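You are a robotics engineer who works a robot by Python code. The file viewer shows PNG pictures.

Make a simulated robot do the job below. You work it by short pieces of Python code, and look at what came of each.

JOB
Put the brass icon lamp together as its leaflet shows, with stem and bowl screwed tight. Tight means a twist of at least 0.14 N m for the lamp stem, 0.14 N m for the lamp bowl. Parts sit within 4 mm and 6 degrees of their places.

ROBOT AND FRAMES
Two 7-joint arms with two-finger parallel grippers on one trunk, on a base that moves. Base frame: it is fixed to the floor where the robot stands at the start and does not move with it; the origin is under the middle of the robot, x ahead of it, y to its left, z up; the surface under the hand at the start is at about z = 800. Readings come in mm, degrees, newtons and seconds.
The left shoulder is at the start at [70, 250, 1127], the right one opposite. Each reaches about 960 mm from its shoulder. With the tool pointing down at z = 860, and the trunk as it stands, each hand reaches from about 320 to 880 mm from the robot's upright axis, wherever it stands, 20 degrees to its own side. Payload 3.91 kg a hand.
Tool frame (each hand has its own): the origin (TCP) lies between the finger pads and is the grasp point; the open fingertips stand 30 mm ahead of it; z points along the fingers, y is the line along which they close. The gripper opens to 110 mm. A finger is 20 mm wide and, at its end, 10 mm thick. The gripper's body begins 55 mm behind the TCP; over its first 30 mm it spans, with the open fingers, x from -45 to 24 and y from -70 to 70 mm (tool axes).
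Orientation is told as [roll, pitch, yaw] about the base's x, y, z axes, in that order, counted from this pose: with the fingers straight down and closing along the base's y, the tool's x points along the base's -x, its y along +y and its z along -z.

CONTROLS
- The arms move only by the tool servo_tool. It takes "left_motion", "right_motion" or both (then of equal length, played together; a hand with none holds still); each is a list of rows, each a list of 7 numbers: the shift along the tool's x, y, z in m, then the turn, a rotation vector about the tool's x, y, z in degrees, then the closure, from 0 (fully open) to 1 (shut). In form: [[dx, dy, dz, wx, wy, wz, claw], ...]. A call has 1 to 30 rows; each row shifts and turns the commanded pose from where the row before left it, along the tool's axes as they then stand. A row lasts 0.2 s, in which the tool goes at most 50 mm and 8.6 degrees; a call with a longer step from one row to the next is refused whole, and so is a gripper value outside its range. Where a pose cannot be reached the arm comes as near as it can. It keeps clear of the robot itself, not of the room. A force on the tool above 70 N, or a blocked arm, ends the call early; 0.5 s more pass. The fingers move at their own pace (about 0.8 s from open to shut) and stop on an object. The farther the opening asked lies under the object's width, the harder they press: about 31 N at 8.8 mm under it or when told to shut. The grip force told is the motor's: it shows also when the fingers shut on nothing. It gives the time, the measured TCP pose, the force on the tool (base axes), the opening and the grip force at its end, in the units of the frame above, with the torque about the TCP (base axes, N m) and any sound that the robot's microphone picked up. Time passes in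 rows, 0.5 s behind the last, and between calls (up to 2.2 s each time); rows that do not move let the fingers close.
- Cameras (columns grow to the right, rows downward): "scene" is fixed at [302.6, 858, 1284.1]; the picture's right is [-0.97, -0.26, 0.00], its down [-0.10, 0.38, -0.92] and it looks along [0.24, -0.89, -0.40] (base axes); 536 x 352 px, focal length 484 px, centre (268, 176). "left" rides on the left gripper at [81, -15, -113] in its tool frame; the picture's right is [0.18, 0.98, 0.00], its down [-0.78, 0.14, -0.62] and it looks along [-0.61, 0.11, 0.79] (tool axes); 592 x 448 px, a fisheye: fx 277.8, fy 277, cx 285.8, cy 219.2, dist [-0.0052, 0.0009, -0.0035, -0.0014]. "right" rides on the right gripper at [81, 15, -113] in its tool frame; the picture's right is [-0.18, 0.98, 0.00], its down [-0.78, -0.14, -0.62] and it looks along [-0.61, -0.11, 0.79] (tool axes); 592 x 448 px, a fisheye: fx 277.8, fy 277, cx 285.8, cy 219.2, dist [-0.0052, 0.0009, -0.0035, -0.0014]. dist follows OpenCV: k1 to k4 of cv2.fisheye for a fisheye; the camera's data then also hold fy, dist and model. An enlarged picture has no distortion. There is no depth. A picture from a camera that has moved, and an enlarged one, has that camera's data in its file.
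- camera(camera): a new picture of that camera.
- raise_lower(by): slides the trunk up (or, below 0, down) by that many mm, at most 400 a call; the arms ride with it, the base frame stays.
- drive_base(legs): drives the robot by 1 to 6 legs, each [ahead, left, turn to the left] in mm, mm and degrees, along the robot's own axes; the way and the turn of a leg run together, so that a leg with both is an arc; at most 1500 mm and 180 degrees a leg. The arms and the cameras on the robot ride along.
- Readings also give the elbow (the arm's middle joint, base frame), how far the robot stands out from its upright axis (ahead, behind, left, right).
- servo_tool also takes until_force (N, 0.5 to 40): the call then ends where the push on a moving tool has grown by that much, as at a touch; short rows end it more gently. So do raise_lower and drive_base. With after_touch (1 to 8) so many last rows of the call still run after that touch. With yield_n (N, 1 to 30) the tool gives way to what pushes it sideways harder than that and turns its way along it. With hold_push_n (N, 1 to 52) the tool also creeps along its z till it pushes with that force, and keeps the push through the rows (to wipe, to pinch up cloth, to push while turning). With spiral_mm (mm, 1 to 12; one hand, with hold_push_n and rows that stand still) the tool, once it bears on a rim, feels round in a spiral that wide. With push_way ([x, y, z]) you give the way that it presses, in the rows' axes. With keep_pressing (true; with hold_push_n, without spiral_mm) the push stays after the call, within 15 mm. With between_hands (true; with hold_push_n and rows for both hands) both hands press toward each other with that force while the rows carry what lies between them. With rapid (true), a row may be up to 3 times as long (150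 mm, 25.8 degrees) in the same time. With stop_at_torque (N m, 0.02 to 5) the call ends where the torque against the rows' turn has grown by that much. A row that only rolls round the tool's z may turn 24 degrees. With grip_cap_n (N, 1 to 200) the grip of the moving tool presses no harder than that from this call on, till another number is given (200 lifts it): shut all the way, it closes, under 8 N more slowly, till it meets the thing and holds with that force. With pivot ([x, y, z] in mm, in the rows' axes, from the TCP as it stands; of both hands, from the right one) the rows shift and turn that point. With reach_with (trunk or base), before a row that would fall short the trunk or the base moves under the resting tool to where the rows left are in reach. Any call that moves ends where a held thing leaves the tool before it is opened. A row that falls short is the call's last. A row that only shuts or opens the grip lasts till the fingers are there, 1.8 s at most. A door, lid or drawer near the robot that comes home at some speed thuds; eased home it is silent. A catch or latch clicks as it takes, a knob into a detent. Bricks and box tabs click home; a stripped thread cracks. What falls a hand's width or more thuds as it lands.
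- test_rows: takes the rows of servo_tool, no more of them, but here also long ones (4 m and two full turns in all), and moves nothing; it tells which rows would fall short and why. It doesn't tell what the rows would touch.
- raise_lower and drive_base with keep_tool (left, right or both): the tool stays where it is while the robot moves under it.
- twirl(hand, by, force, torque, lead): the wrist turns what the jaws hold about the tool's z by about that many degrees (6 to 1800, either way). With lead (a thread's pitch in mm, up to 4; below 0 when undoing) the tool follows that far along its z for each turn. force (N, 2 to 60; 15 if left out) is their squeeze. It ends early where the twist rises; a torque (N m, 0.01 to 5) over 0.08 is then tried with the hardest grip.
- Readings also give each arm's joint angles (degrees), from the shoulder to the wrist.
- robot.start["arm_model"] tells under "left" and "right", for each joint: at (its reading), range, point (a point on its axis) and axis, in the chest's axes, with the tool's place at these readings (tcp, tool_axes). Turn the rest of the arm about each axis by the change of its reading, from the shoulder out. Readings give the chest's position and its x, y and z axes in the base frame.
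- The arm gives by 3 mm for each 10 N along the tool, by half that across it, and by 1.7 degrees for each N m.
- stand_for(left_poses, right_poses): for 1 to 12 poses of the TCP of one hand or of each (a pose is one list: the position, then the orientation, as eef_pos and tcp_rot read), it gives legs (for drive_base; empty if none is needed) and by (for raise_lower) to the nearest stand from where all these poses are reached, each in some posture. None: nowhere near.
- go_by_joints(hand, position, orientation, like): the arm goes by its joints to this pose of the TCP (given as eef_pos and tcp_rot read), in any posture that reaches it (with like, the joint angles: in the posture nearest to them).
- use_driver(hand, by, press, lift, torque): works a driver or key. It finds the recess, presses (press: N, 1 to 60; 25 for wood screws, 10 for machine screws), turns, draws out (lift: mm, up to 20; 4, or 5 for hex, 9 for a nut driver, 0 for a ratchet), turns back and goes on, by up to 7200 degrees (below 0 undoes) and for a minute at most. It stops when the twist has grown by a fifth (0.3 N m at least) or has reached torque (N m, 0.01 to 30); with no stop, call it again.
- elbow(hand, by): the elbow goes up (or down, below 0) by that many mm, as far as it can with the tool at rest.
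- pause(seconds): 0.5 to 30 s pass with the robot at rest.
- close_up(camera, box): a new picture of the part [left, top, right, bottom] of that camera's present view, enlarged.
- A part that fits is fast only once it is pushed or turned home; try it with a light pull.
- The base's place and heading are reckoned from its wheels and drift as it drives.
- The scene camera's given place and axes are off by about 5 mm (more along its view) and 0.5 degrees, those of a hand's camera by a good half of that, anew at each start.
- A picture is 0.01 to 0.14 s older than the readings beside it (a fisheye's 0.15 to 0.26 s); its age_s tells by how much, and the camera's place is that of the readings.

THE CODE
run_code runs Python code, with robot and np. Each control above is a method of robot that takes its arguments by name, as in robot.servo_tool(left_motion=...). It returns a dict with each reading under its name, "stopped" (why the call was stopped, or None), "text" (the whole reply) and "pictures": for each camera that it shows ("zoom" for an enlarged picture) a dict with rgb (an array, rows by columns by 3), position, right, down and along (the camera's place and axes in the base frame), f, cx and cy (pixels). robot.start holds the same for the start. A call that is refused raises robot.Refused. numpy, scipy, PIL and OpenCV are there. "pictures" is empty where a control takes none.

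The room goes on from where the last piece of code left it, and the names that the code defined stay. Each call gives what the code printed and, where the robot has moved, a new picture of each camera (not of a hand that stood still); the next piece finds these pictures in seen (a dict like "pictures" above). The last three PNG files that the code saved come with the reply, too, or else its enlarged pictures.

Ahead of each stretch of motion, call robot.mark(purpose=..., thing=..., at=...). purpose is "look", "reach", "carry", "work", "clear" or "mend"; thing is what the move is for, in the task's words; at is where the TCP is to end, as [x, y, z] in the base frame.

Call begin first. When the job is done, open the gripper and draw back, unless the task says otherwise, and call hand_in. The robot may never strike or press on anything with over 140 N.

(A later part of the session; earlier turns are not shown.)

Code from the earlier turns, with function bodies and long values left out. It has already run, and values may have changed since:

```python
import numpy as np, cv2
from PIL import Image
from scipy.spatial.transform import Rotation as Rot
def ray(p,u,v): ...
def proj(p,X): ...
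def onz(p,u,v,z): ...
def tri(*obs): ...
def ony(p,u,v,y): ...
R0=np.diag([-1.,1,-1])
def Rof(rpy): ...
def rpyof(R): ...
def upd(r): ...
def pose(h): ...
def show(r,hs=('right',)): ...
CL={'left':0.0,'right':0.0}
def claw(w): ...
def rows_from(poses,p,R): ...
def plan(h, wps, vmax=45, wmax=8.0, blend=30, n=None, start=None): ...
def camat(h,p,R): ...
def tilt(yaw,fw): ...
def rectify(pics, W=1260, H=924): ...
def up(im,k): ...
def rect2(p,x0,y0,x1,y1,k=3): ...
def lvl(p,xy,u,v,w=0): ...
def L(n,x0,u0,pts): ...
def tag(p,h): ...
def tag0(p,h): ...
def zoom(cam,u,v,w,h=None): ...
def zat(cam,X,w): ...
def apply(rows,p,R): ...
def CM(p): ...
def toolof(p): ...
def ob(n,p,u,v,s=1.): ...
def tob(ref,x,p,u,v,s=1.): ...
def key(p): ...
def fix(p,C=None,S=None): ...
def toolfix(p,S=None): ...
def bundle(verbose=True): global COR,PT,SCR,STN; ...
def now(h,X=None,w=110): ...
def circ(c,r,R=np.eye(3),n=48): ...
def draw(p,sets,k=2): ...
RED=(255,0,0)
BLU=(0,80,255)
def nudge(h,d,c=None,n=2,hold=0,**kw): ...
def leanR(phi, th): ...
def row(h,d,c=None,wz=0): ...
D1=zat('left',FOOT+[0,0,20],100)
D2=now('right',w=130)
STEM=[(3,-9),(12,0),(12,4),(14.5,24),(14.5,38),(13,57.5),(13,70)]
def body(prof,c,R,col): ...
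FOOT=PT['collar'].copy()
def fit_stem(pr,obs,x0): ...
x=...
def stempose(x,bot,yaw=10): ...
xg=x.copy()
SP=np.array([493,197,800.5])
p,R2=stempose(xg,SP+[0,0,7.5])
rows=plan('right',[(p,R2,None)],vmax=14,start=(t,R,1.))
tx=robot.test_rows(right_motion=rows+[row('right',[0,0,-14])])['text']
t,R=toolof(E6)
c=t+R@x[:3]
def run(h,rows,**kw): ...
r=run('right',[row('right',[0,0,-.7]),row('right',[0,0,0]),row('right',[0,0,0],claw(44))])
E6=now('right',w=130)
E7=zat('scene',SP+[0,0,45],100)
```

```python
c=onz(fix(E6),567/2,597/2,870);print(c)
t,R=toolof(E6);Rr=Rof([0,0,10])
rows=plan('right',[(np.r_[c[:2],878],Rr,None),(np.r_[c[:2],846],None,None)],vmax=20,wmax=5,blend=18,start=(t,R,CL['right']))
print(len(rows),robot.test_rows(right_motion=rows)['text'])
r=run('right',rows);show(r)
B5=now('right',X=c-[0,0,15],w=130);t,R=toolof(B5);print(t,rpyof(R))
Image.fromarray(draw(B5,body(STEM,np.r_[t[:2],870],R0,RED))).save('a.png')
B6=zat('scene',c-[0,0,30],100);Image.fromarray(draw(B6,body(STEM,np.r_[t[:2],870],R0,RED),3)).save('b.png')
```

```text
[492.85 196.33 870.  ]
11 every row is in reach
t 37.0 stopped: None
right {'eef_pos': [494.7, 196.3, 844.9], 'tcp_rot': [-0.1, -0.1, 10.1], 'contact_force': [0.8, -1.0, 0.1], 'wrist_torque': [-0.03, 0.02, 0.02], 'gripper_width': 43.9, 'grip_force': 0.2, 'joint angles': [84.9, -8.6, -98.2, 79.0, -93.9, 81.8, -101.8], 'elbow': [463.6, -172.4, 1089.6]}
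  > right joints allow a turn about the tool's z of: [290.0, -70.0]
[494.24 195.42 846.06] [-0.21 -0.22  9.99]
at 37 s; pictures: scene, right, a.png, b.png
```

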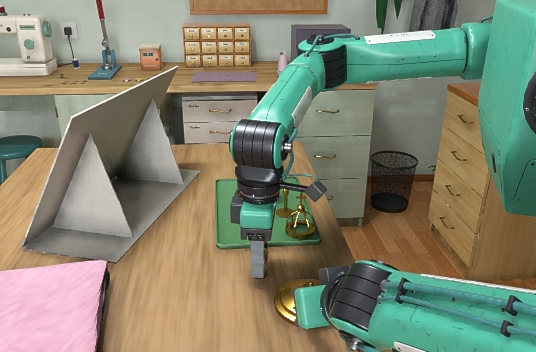

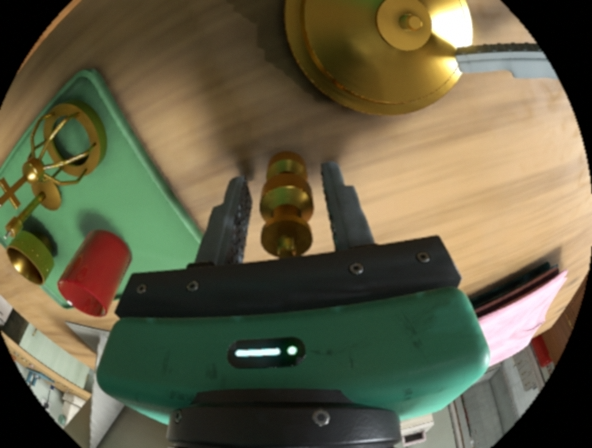

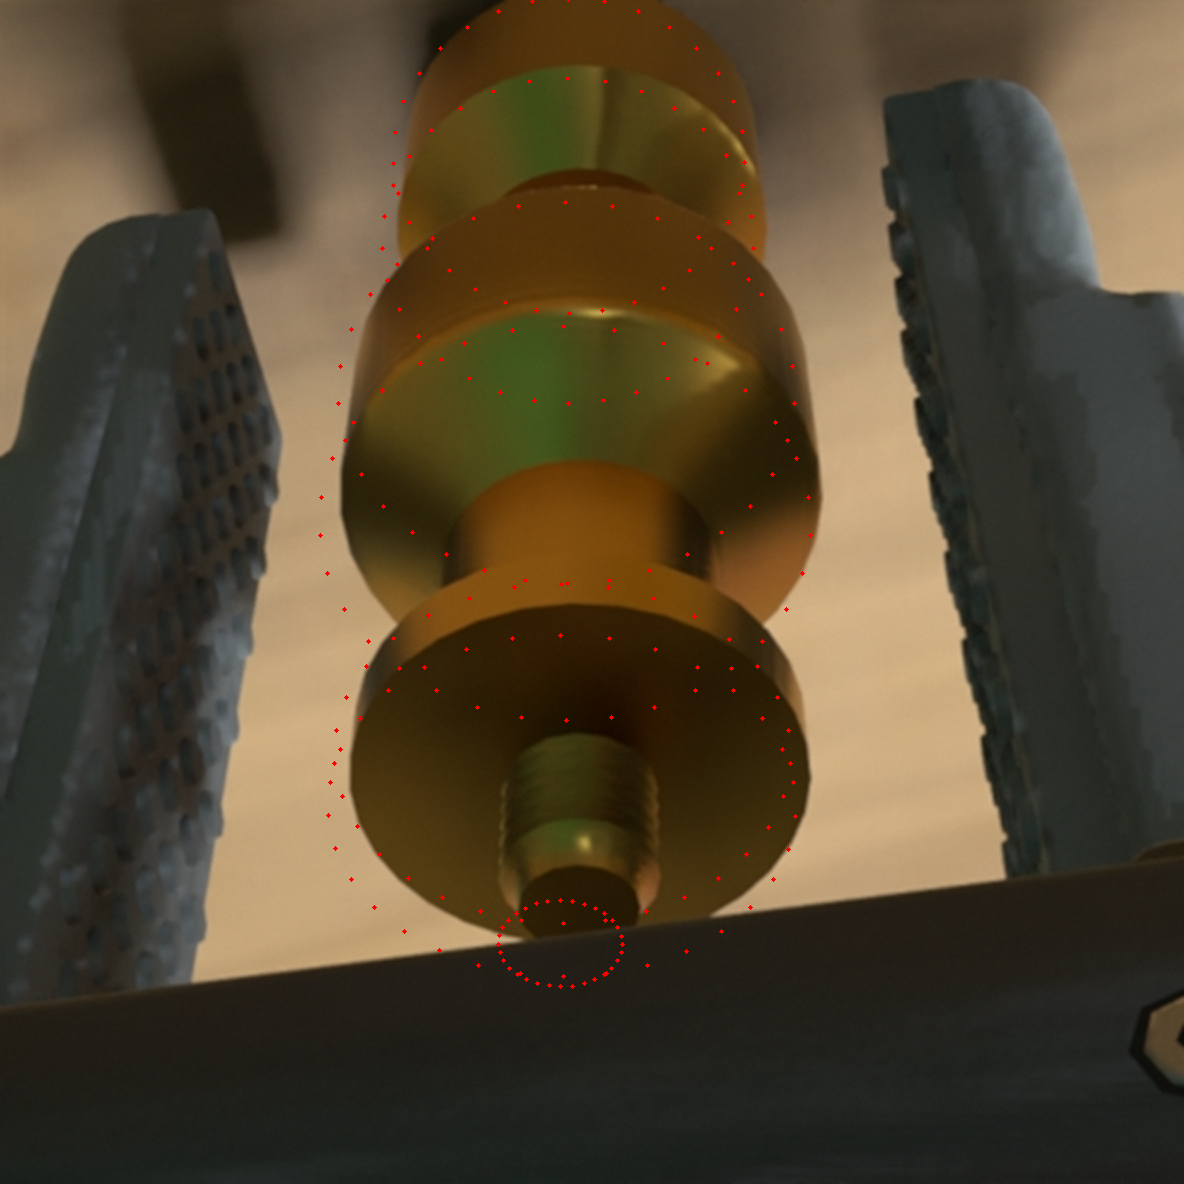

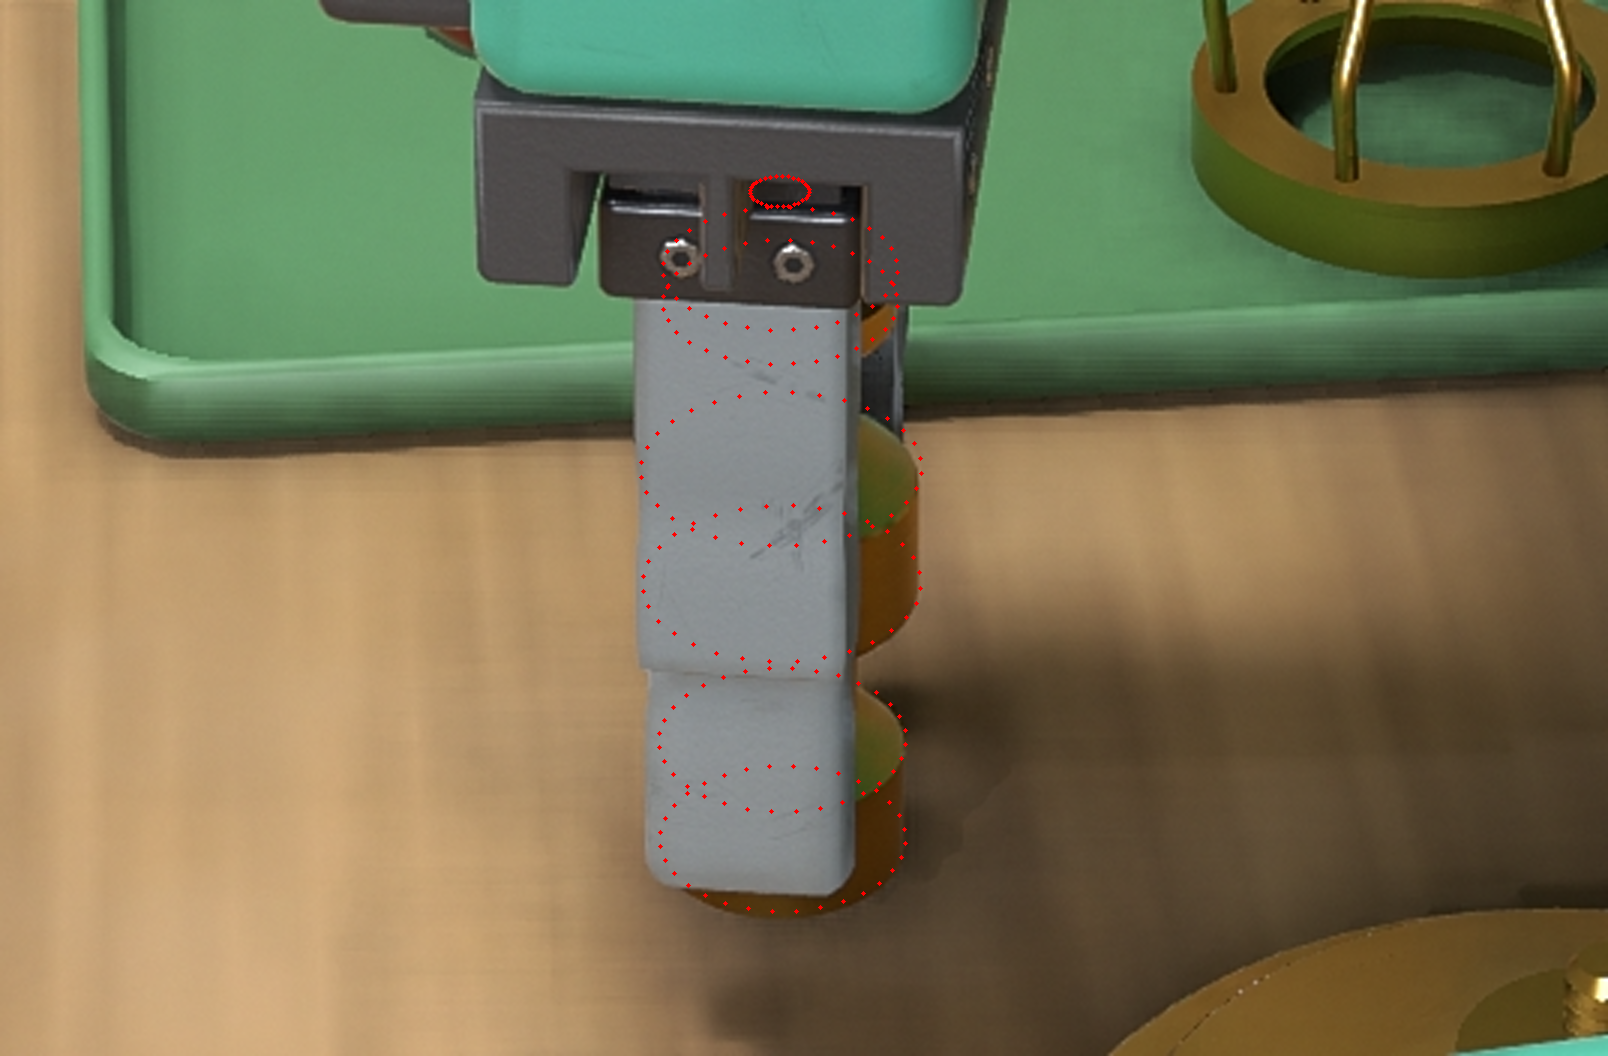

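```python
c=onz(fix(B5),580/2,779/2,870);d=c-t;d[2]=0;print(d)
r=run('right',[row('right',d*.6,claw(38)),row('right',[0,0,0],claw(33)),row('right',[0,0,0],1.),row('right',[0,0,0],1.)]);show(r)
B7=now('right',w=130)
robot.mark(purpose='carry',thing='lamp stem',at=[397,251,887])
r=run('right',plan('right',[(pose('right')[0]+[0,0,55],None,None)],vmax=18));show(r)
B8=now('right',w=130);t,R=toolof(B8)
Image.fromarray(np.hstack([B7['rgb'],B8['rgb']])).save('a.png')
Image.fromarray(draw(B8,body(STEM,t+R@[0,0,-24.5],R,RED))).save('b.png')
B9=zat('left',t-[0,0,30],100);Image.fromarray(draw(B9,body(STEM,t+R@[0,0,-24.5],R,RED))).save('c.png')
```

```text
[-2.57  0.93  0.  ]
t 38.2 stopped: None
right {'eef_pos': [492.5, 195.6, 847.2], 'tcp_rot': [-0.2, -0.1, 10.1], 'contact_force': [-0.3, 0.1, -1.0], 'wrist_torque': [0.0, 0.01, 0.01], 'gripper_width': 28.4, 'grip_force': 31.1, 'joint angles': [84.9, -8.6, -98.2, 79.1, -93.8, 81.9, -101.6], 'elbow': [461.3, -171.3, 1093.1]}
  > right joints allow a turn about the tool's z of: [290.0, -70.0]
t 39.9 stopped: None
right {'eef_pos': [492.2, 196.5, 902.4], 'tcp_rot': [-0.2, -0.1, 10.1], 'contact_force': [-0.6, -0.1, -1.7], 'wrist_torque': [0.0, -0.01, 0.03], 'gripper_width': 28.4, 'grip_force': 31.5, 'joint angles': [89.1, -8.2, -94.6, 80.7, -90.4, 85.6, -101.1], 'elbow': [462.4, -169.5, 1121.7]}
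  > right joints allow a turn about the tool's z of: [270.0, -70.0]
at 40 s; pictures: scene, right, a.png, b.png, c.png
```

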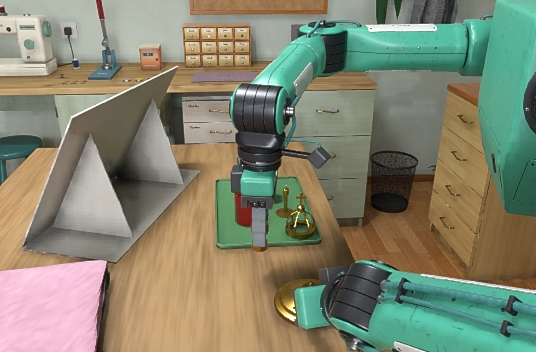

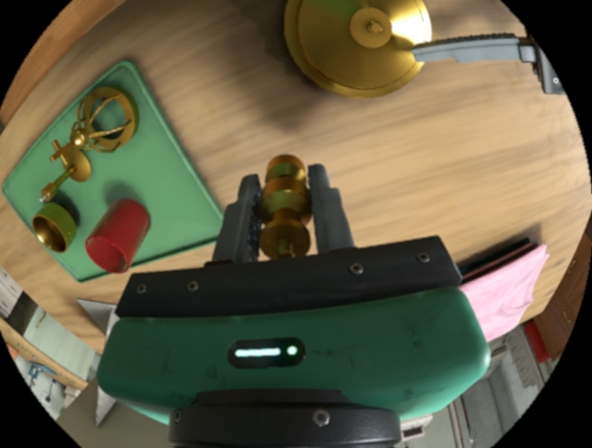

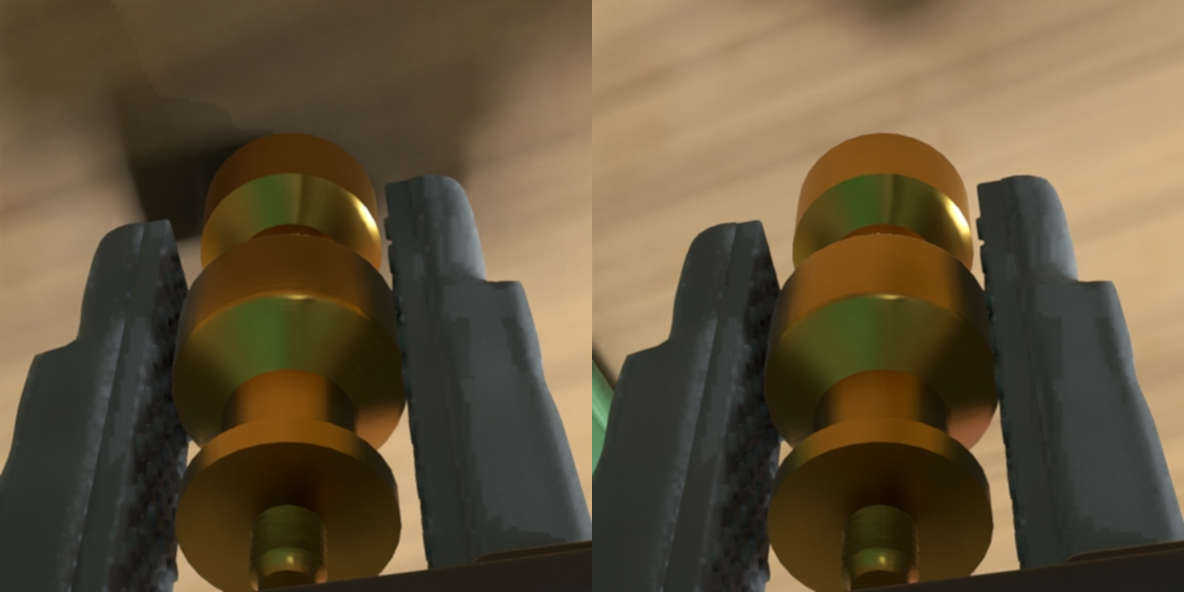

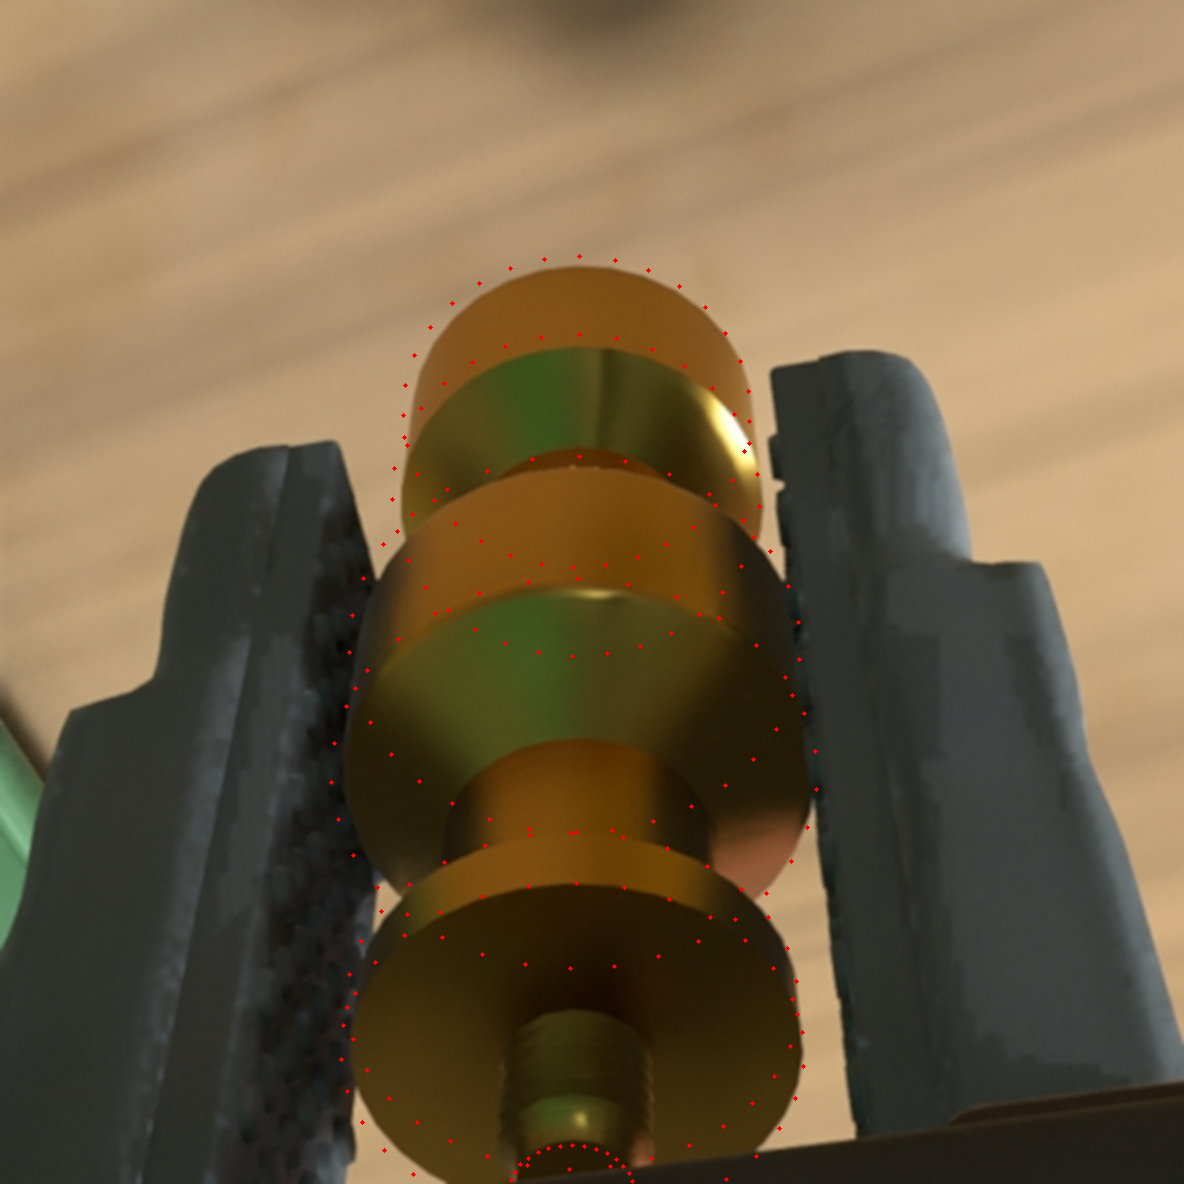

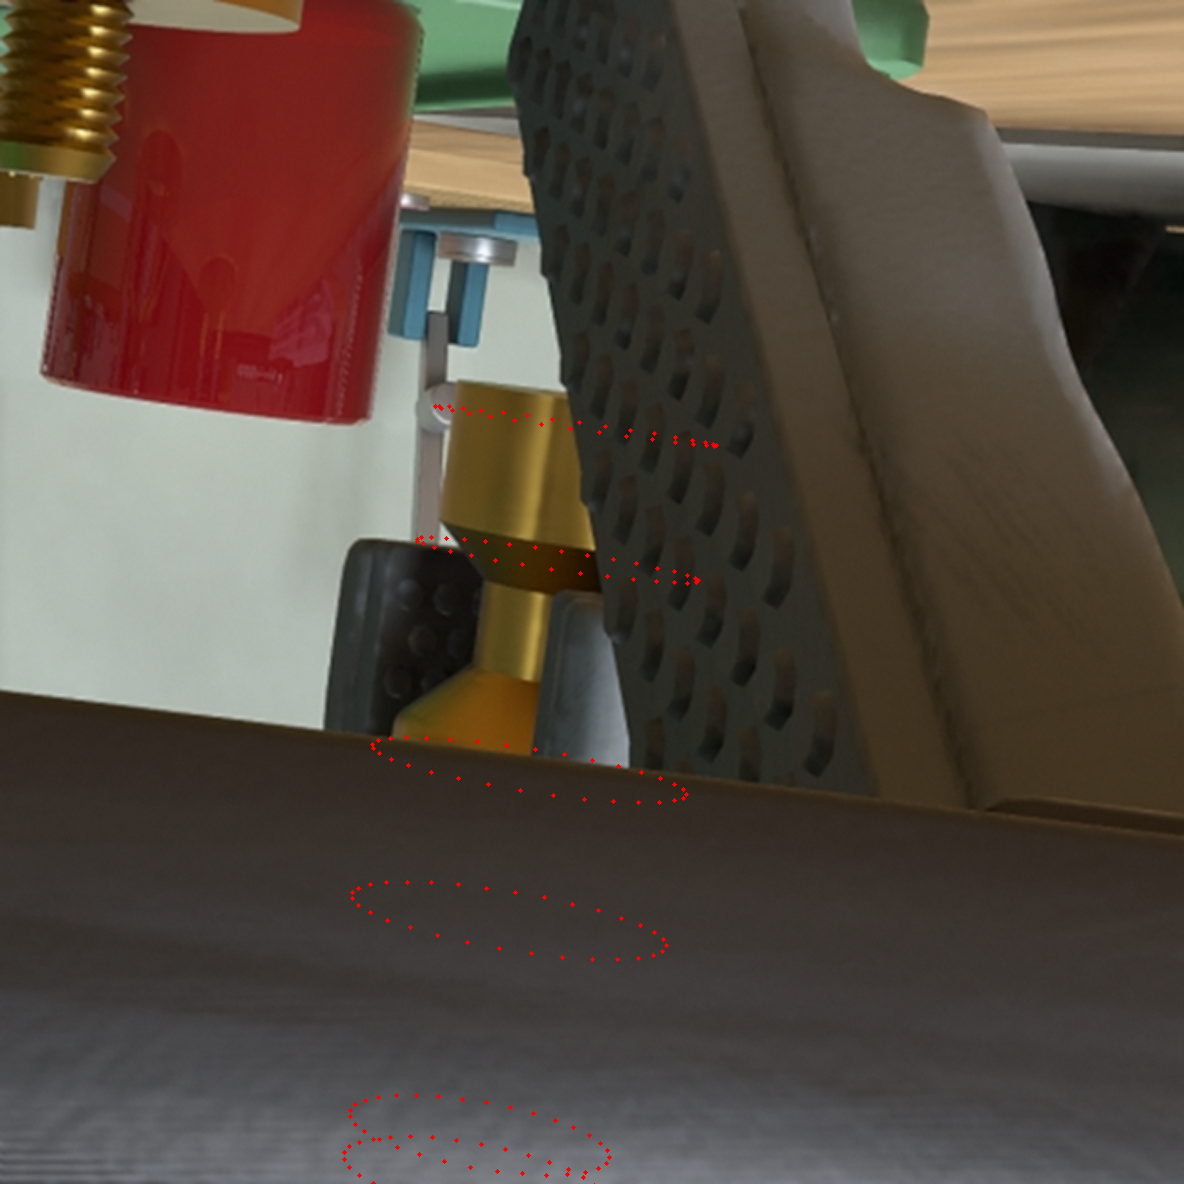

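```python
HS=np.array([-.8,.2,47])
tgt=np.r_[FOOT[:2],894]-Rr@[HS[0],HS[1],0]
t,R=toolof(B8);t=(t+pose('right')[0])/2
rows=plan('right',[(tgt+[0,0,10],Rr,None),(tgt,None,None)],vmax=25,blend=9,start=(t,R,1.))
r=run('right',rows);show(r,('right','left'))
def look_joint(zc=20):
    global D1,D2
    D1=zat('left',FOOT+[0,0,zc],100);D2=zat('right',FOOT+[0,0,zc],100);t,R=toolof(D2);print(t,rpyof(R))
    Image.fromarray(draw(D1,[(circ(PT['collar'],14),RED),(circ(np.r_[FOOT[:2],t[2]-47],13),RED)])).save('a.png')
    Image.fromarray(draw(D2,[(circ(PT['collar'],14),RED),(circ(t+R@HS,13,R),BLU)])).save('b.png')
look_joint()
```

```text
t 42.0 stopped: None
right {'eef_pos': [395.1, 249.4, 894.7], 'tcp_rot': [0.3, 0.0, 10.0], 'contact_force': [0.8, -0.1, -2.1], 'wrist_torque': [0.01, 0.04, 0.04], 'gripper_width': 28.4, 'grip_force': 31.2, 'joint angles': [88.5, -16.3, -95.1, 85.3, -91.3, 84.9, -88.3], 'elbow': [448.7, -116.9, 1117.2]}
left {'eef_pos': [373.4, 295.1, 843.4], 'tcp_rot': [0.3, -52.6, -63.3], 'contact_force': [-1.6, 1.1, 18.6], 'wrist_torque': [-0.34, 0.02, 0.0], 'gripper_width': 45.0, 'grip_force': 0.2, 'joint angles': [74.5, 94.2, -109.7, 134.1, 111.2, -19.0, -56.0], 'elbow': [56.6, 651.6, 1128.7]}
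  > right joints allow a turn about the tool's z of: [260.0, -80.0]
[394.46 249.52 895.54] [ 0.26 -0.01  9.97]
at 42 s; pictures: scene, right, a.png, b.png
```

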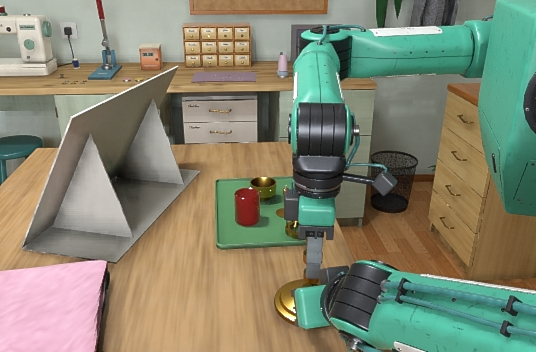

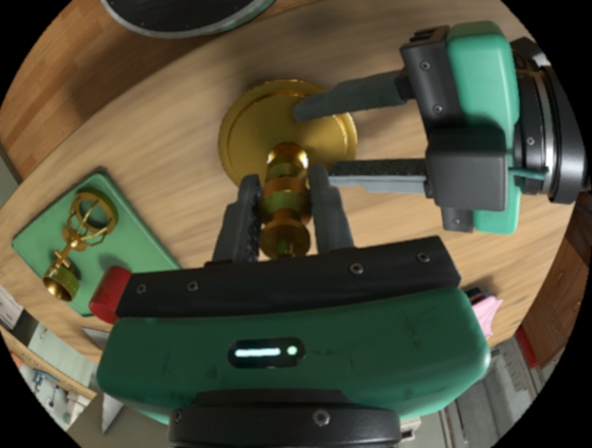

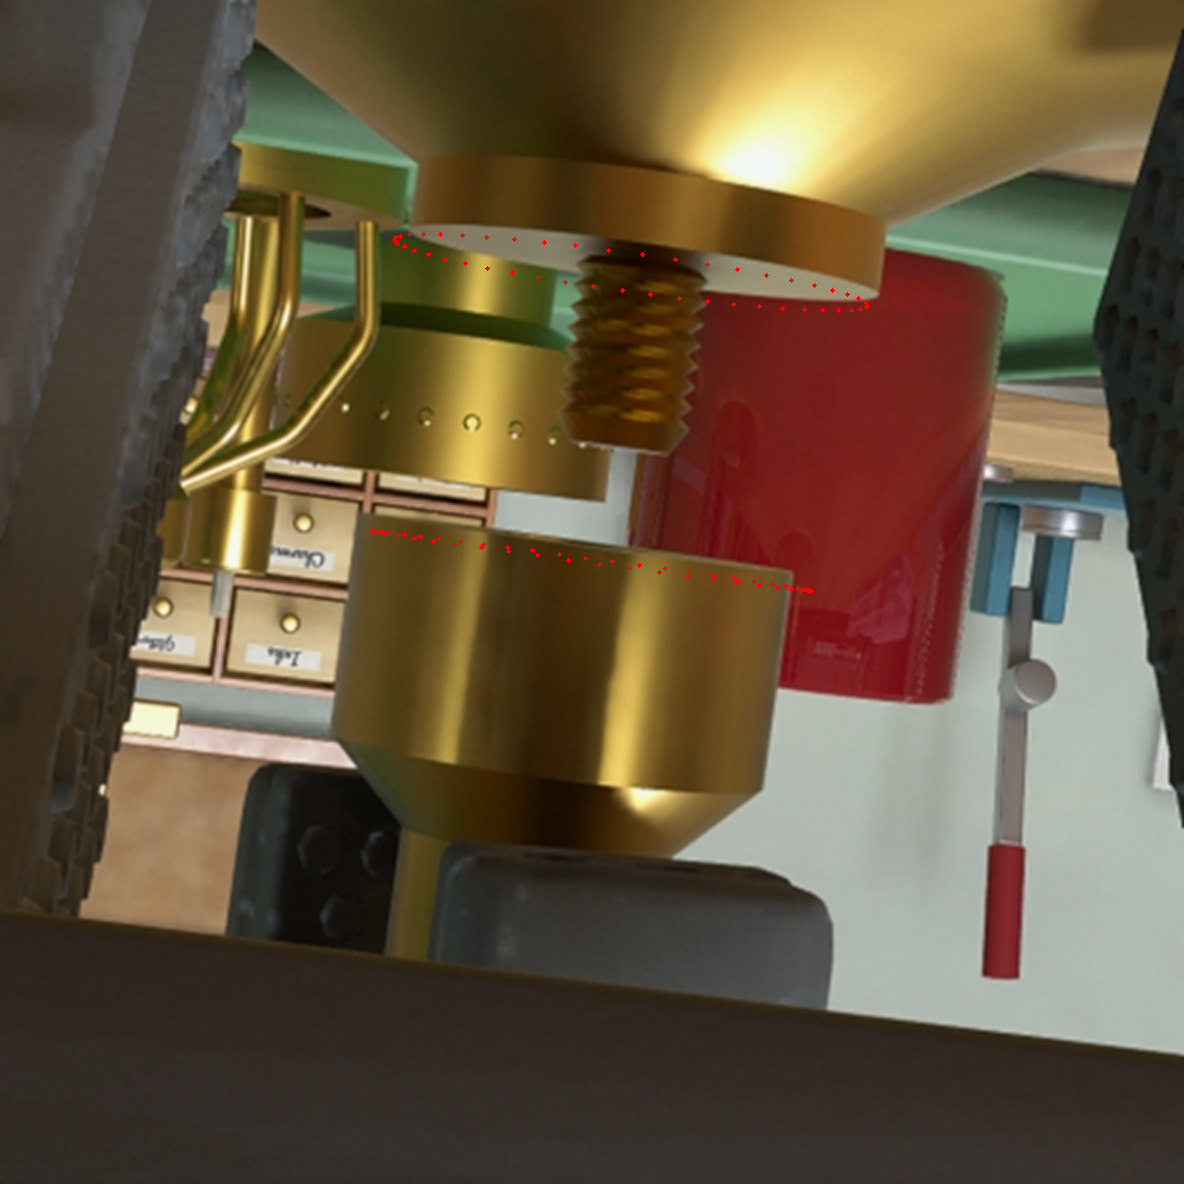

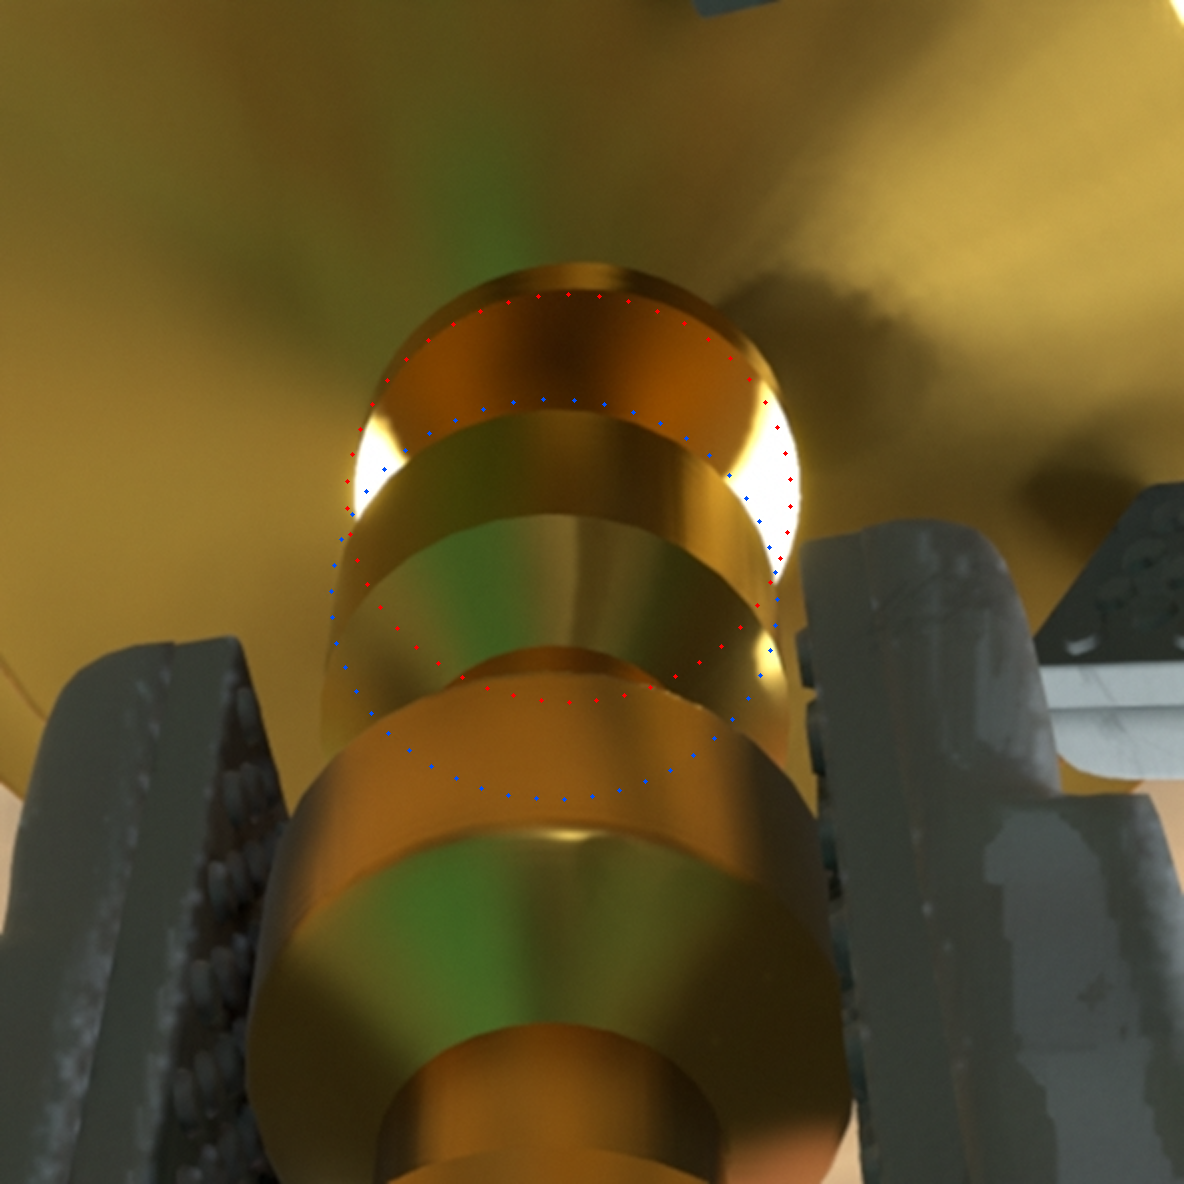

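```python
def latoff(p,uvA,zA,uvB,zB,xy):
    # sideways offset of B from A (both near the vertical through xy) as seen by p
    q=fix(p);v=np.array(xy)-q['position'][:2];v/=np.linalg.norm(v);n=np.array([-v[1],v[0]]);o=[]
    for (u,w),z in((uvA,zA),(uvB,zB)):
        a,d=ray(q,u,w);X=a+d*np.linalg.norm(np.r_[xy,z]-a);o.append(X[:2]@n)
    return n,o[1]-o[0]
n1,e1=latoff(D1,(621/2,447/2),842.5,(577/2,543/2),848,FOOT[:2])
n2,e2=latoff(D2,(577/2,492/2),831.5,(557/2,608/2),848,FOOT[:2])
e=np.linalg.solve([n1,n2],[e1,e2]);print(n1,e1,n2,e2,e)
r=nudge('right',np.r_[-e,-3]);show(r)
look_joint()
```

```text
[0.85 0.53] -1.7958989962218084 [-0.01  1.  ] -1.3124734541481473 [-1.29 -1.33]
t 42.7 stopped: None
right {'eef_pos': [396.2, 250.8, 891.6], 'tcp_rot': [0.3, 0.0, 10.0], 'contact_force': [-0.1, -0.1, -1.8], 'wrist_torque': [0.0, -0.03, 0.01], 'gripper_width': 28.4, 'grip_force': 30.9, 'joint angles': [88.1, -16.4, -95.4, 84.8, -91.5, 84.6, -88.6], 'elbow': [448.2, -119.1, 1117.2]}
  > right joints allow a turn about the tool's z of: [260.0, -80.0]
[395.9  251.68 890.54] [ 0.23 -0.07 10.05]
at 43 s; pictures: scene, right, a.png, b.png
```

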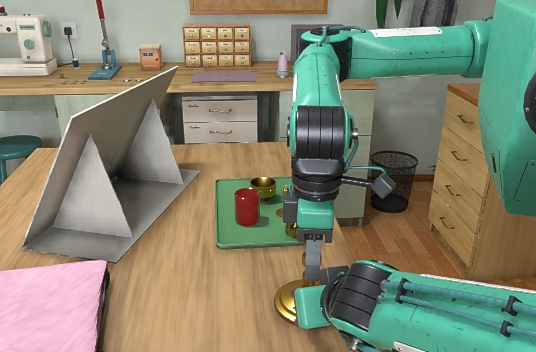

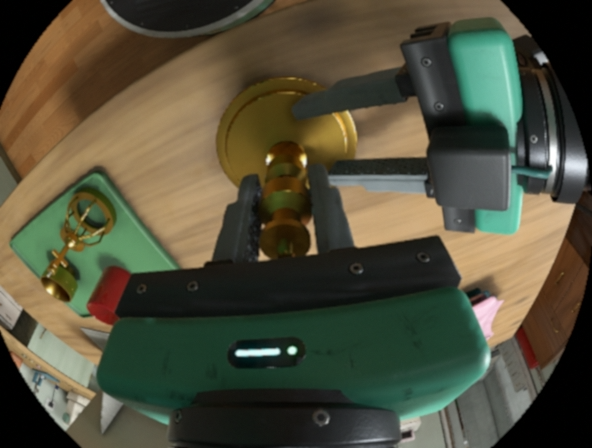

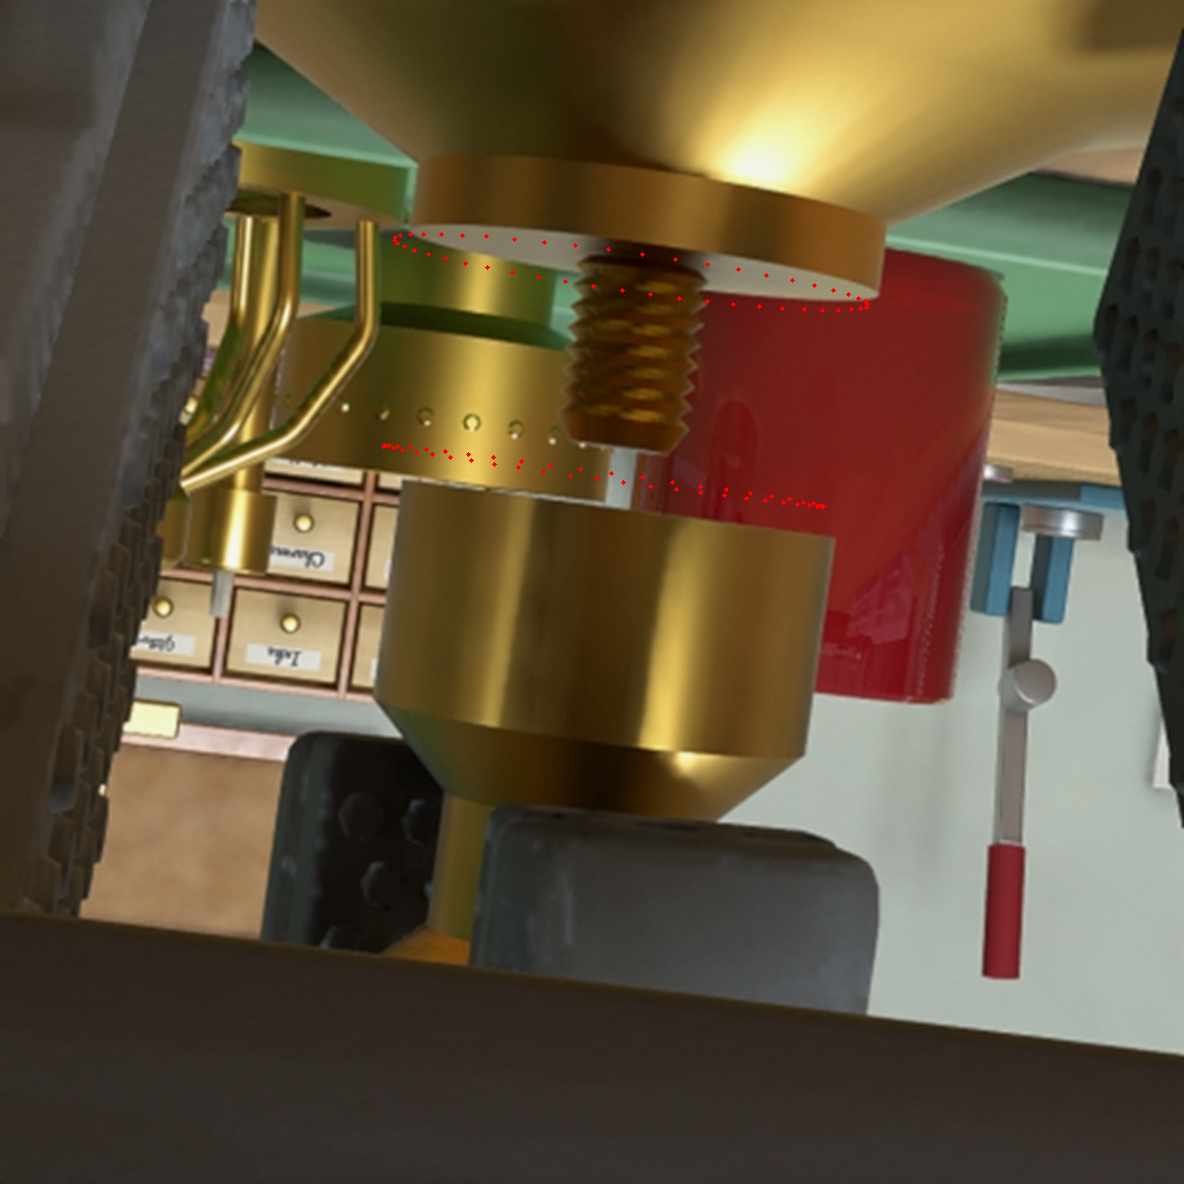

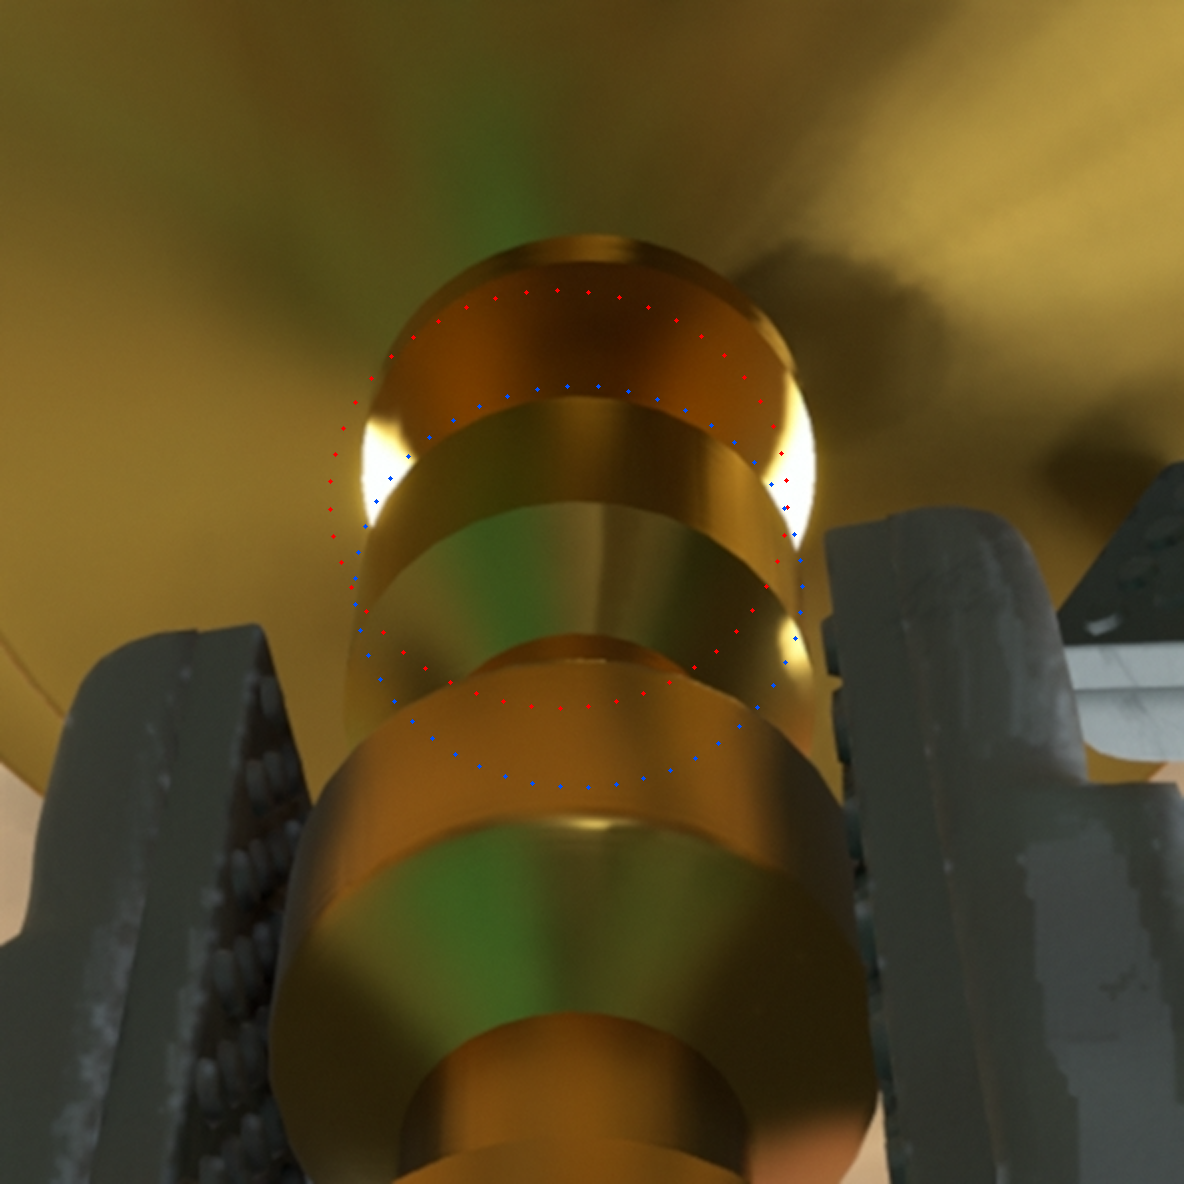

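```python
r=run('right',[row('right',[-.5,.4,-1.2])]+[row('right',[0,0,-1.1])]*11,until_force=4);show(r)
look_joint(15)
```

```text
t 44.4 stopped: stopped in row 6 (right hand): the force on the tool changed by as much as was asked; the commanded pose now lies on the row's line, as far along as the tool got
right {'eef_pos': [397.4, 249.6, 887.9], 'tcp_rot': [0.3, 0.1, 10.0], 'contact_force': [-0.7, -0.8, -0.7], 'wrist_torque': [0.0, 0.09, -0.01], 'gripper_width': 28.4, 'grip_force': 30.4, 'joint angles': [87.9, -16.4, -95.6, 84.4, -91.5, 84.5, -88.9], 'elbow': [449.1, -120.5, 1112.9]}
  > right joints allow a turn about the tool's z of: [260.0, -80.0]
  > stopped in row 6 (right hand): the force on the tool changed by as much as was asked; the commanded pose now lies on the row's line, as far along as the tool got
[397.72 250.86 888.67] [0.33 0.11 9.93]
at 44 s; pictures: scene, a.png, b.png
```

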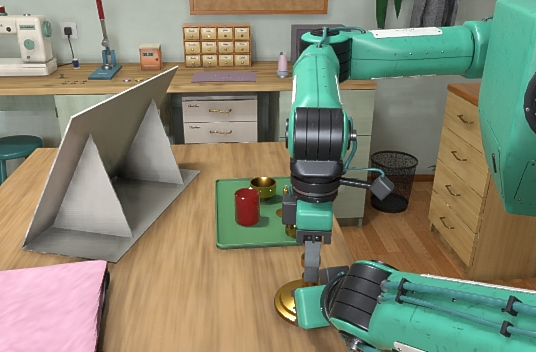

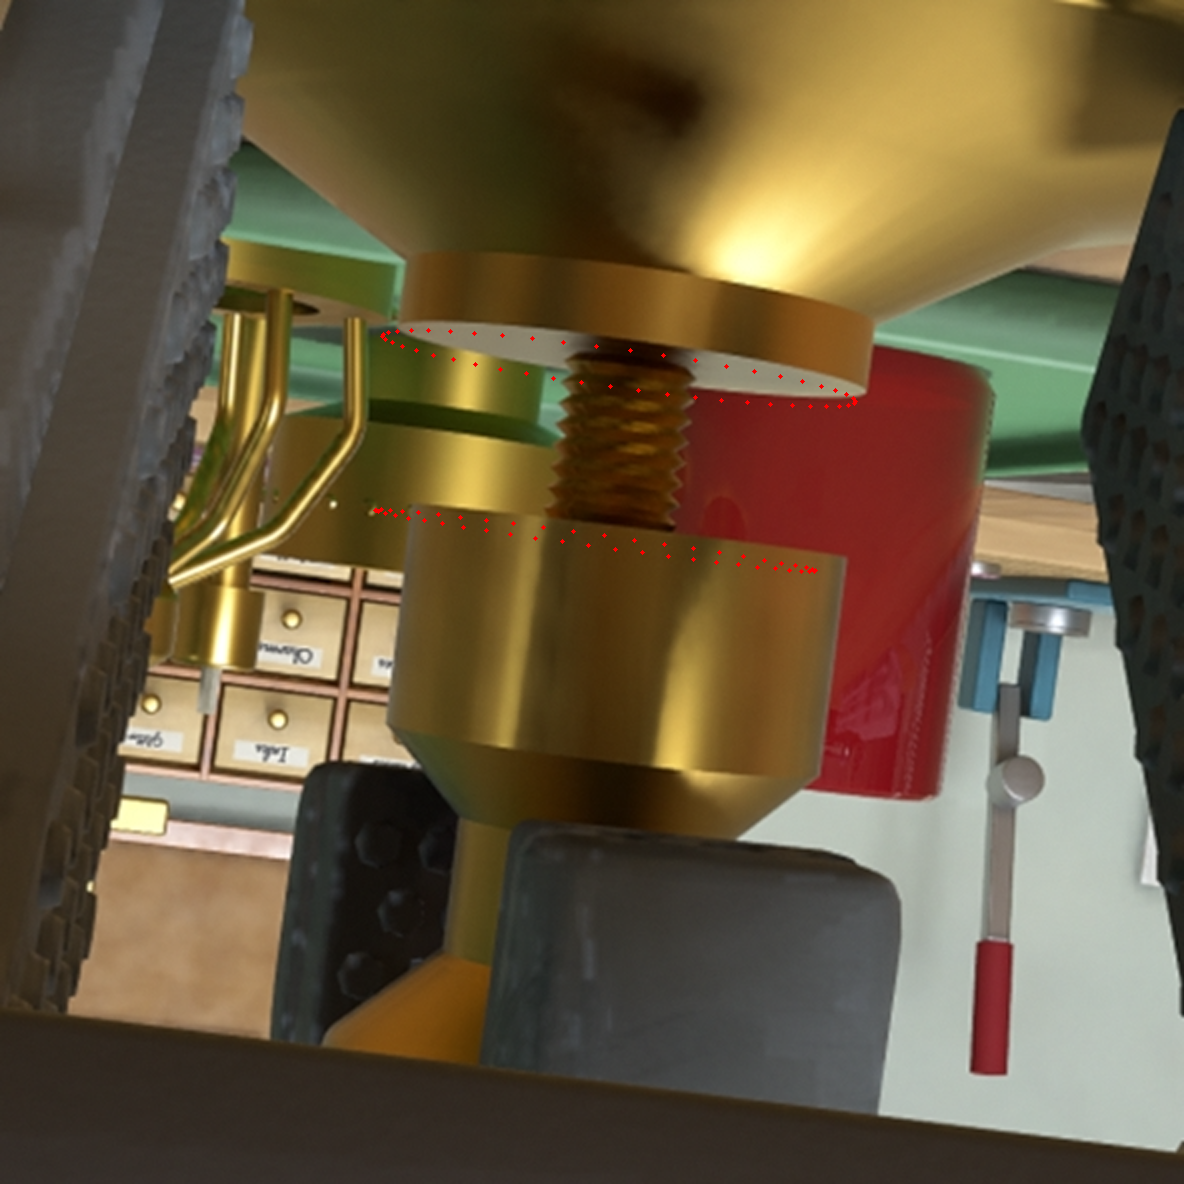

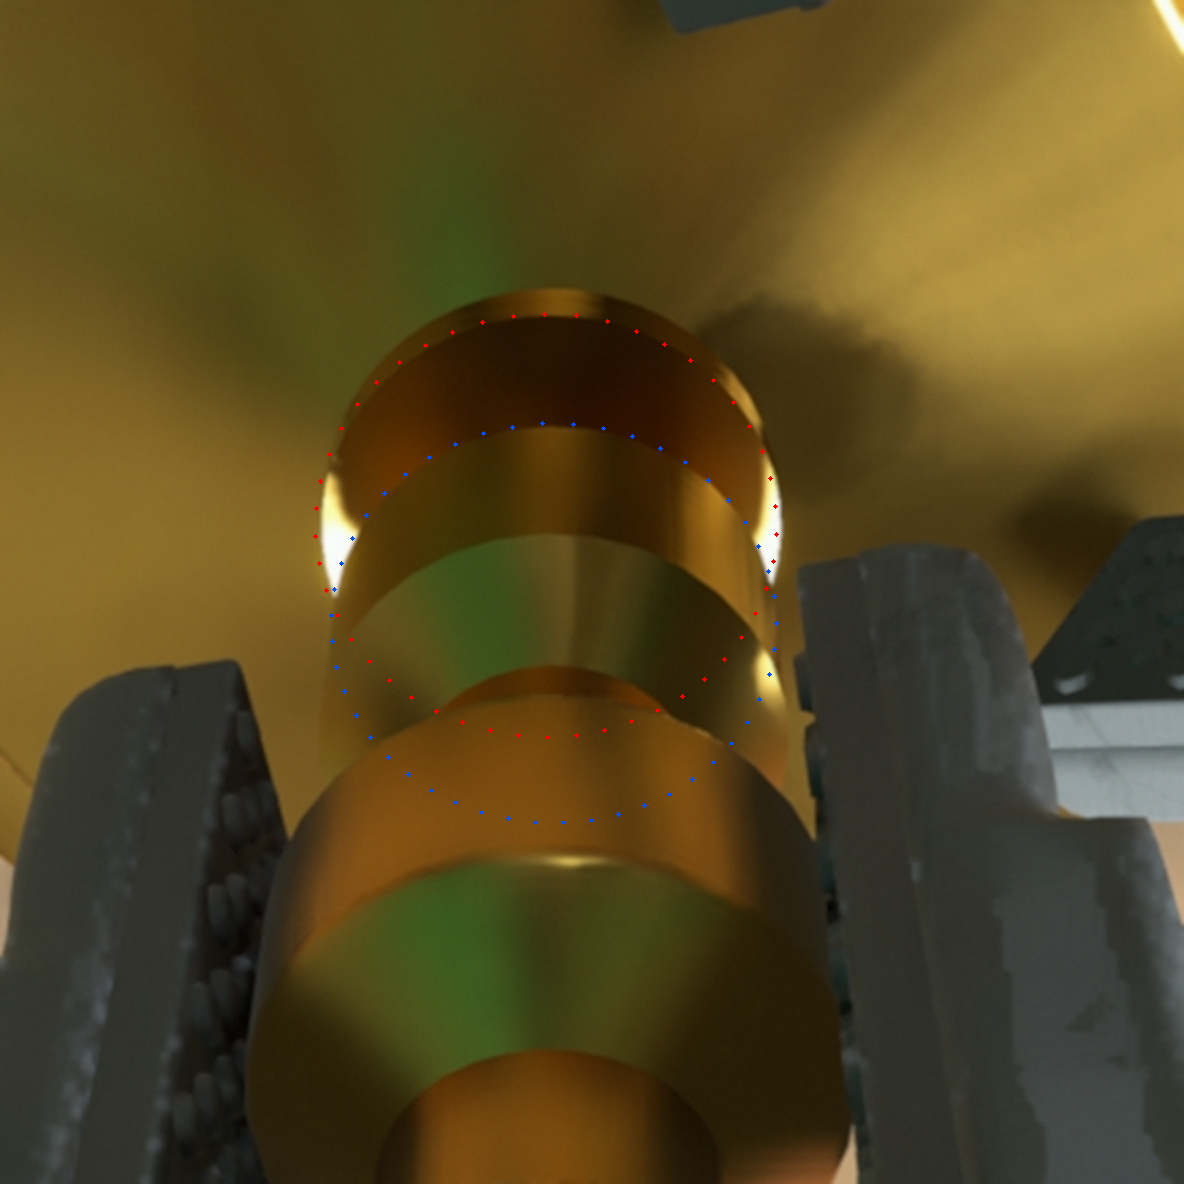

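```python
robot.mark(purpose='work',thing='lamp stem',at=[396,250,878])
r=run('right',[row('right',[-.7,0,0])]*2+[row('right',[0,0,0])]*4,hold_push_n=4);show(r)
look_joint(15)
```

```text
t 45.8 stopped: None
right {'eef_pos': [395.8, 250.4, 885.1], 'tcp_rot': [0.3, 0.0, 10.0], 'contact_force': [-2.4, 0.9, 1.5], 'wrist_torque': [-0.05, 0.02, -0.03], 'gripper_width': 28.4, 'grip_force': 31.5, 'joint angles': [87.6, -16.5, -96.0, 84.7, -91.9, 84.1, -88.7], 'elbow': [446.5, -115.4, 1111.9]}
  > right joints allow a turn about the tool's z of: [260.0, -80.0]
[396.15 250.4  883.43] [ 0.33 -0.01  9.93]
at 46 s; pictures: scene, right, a.png, b.png
```

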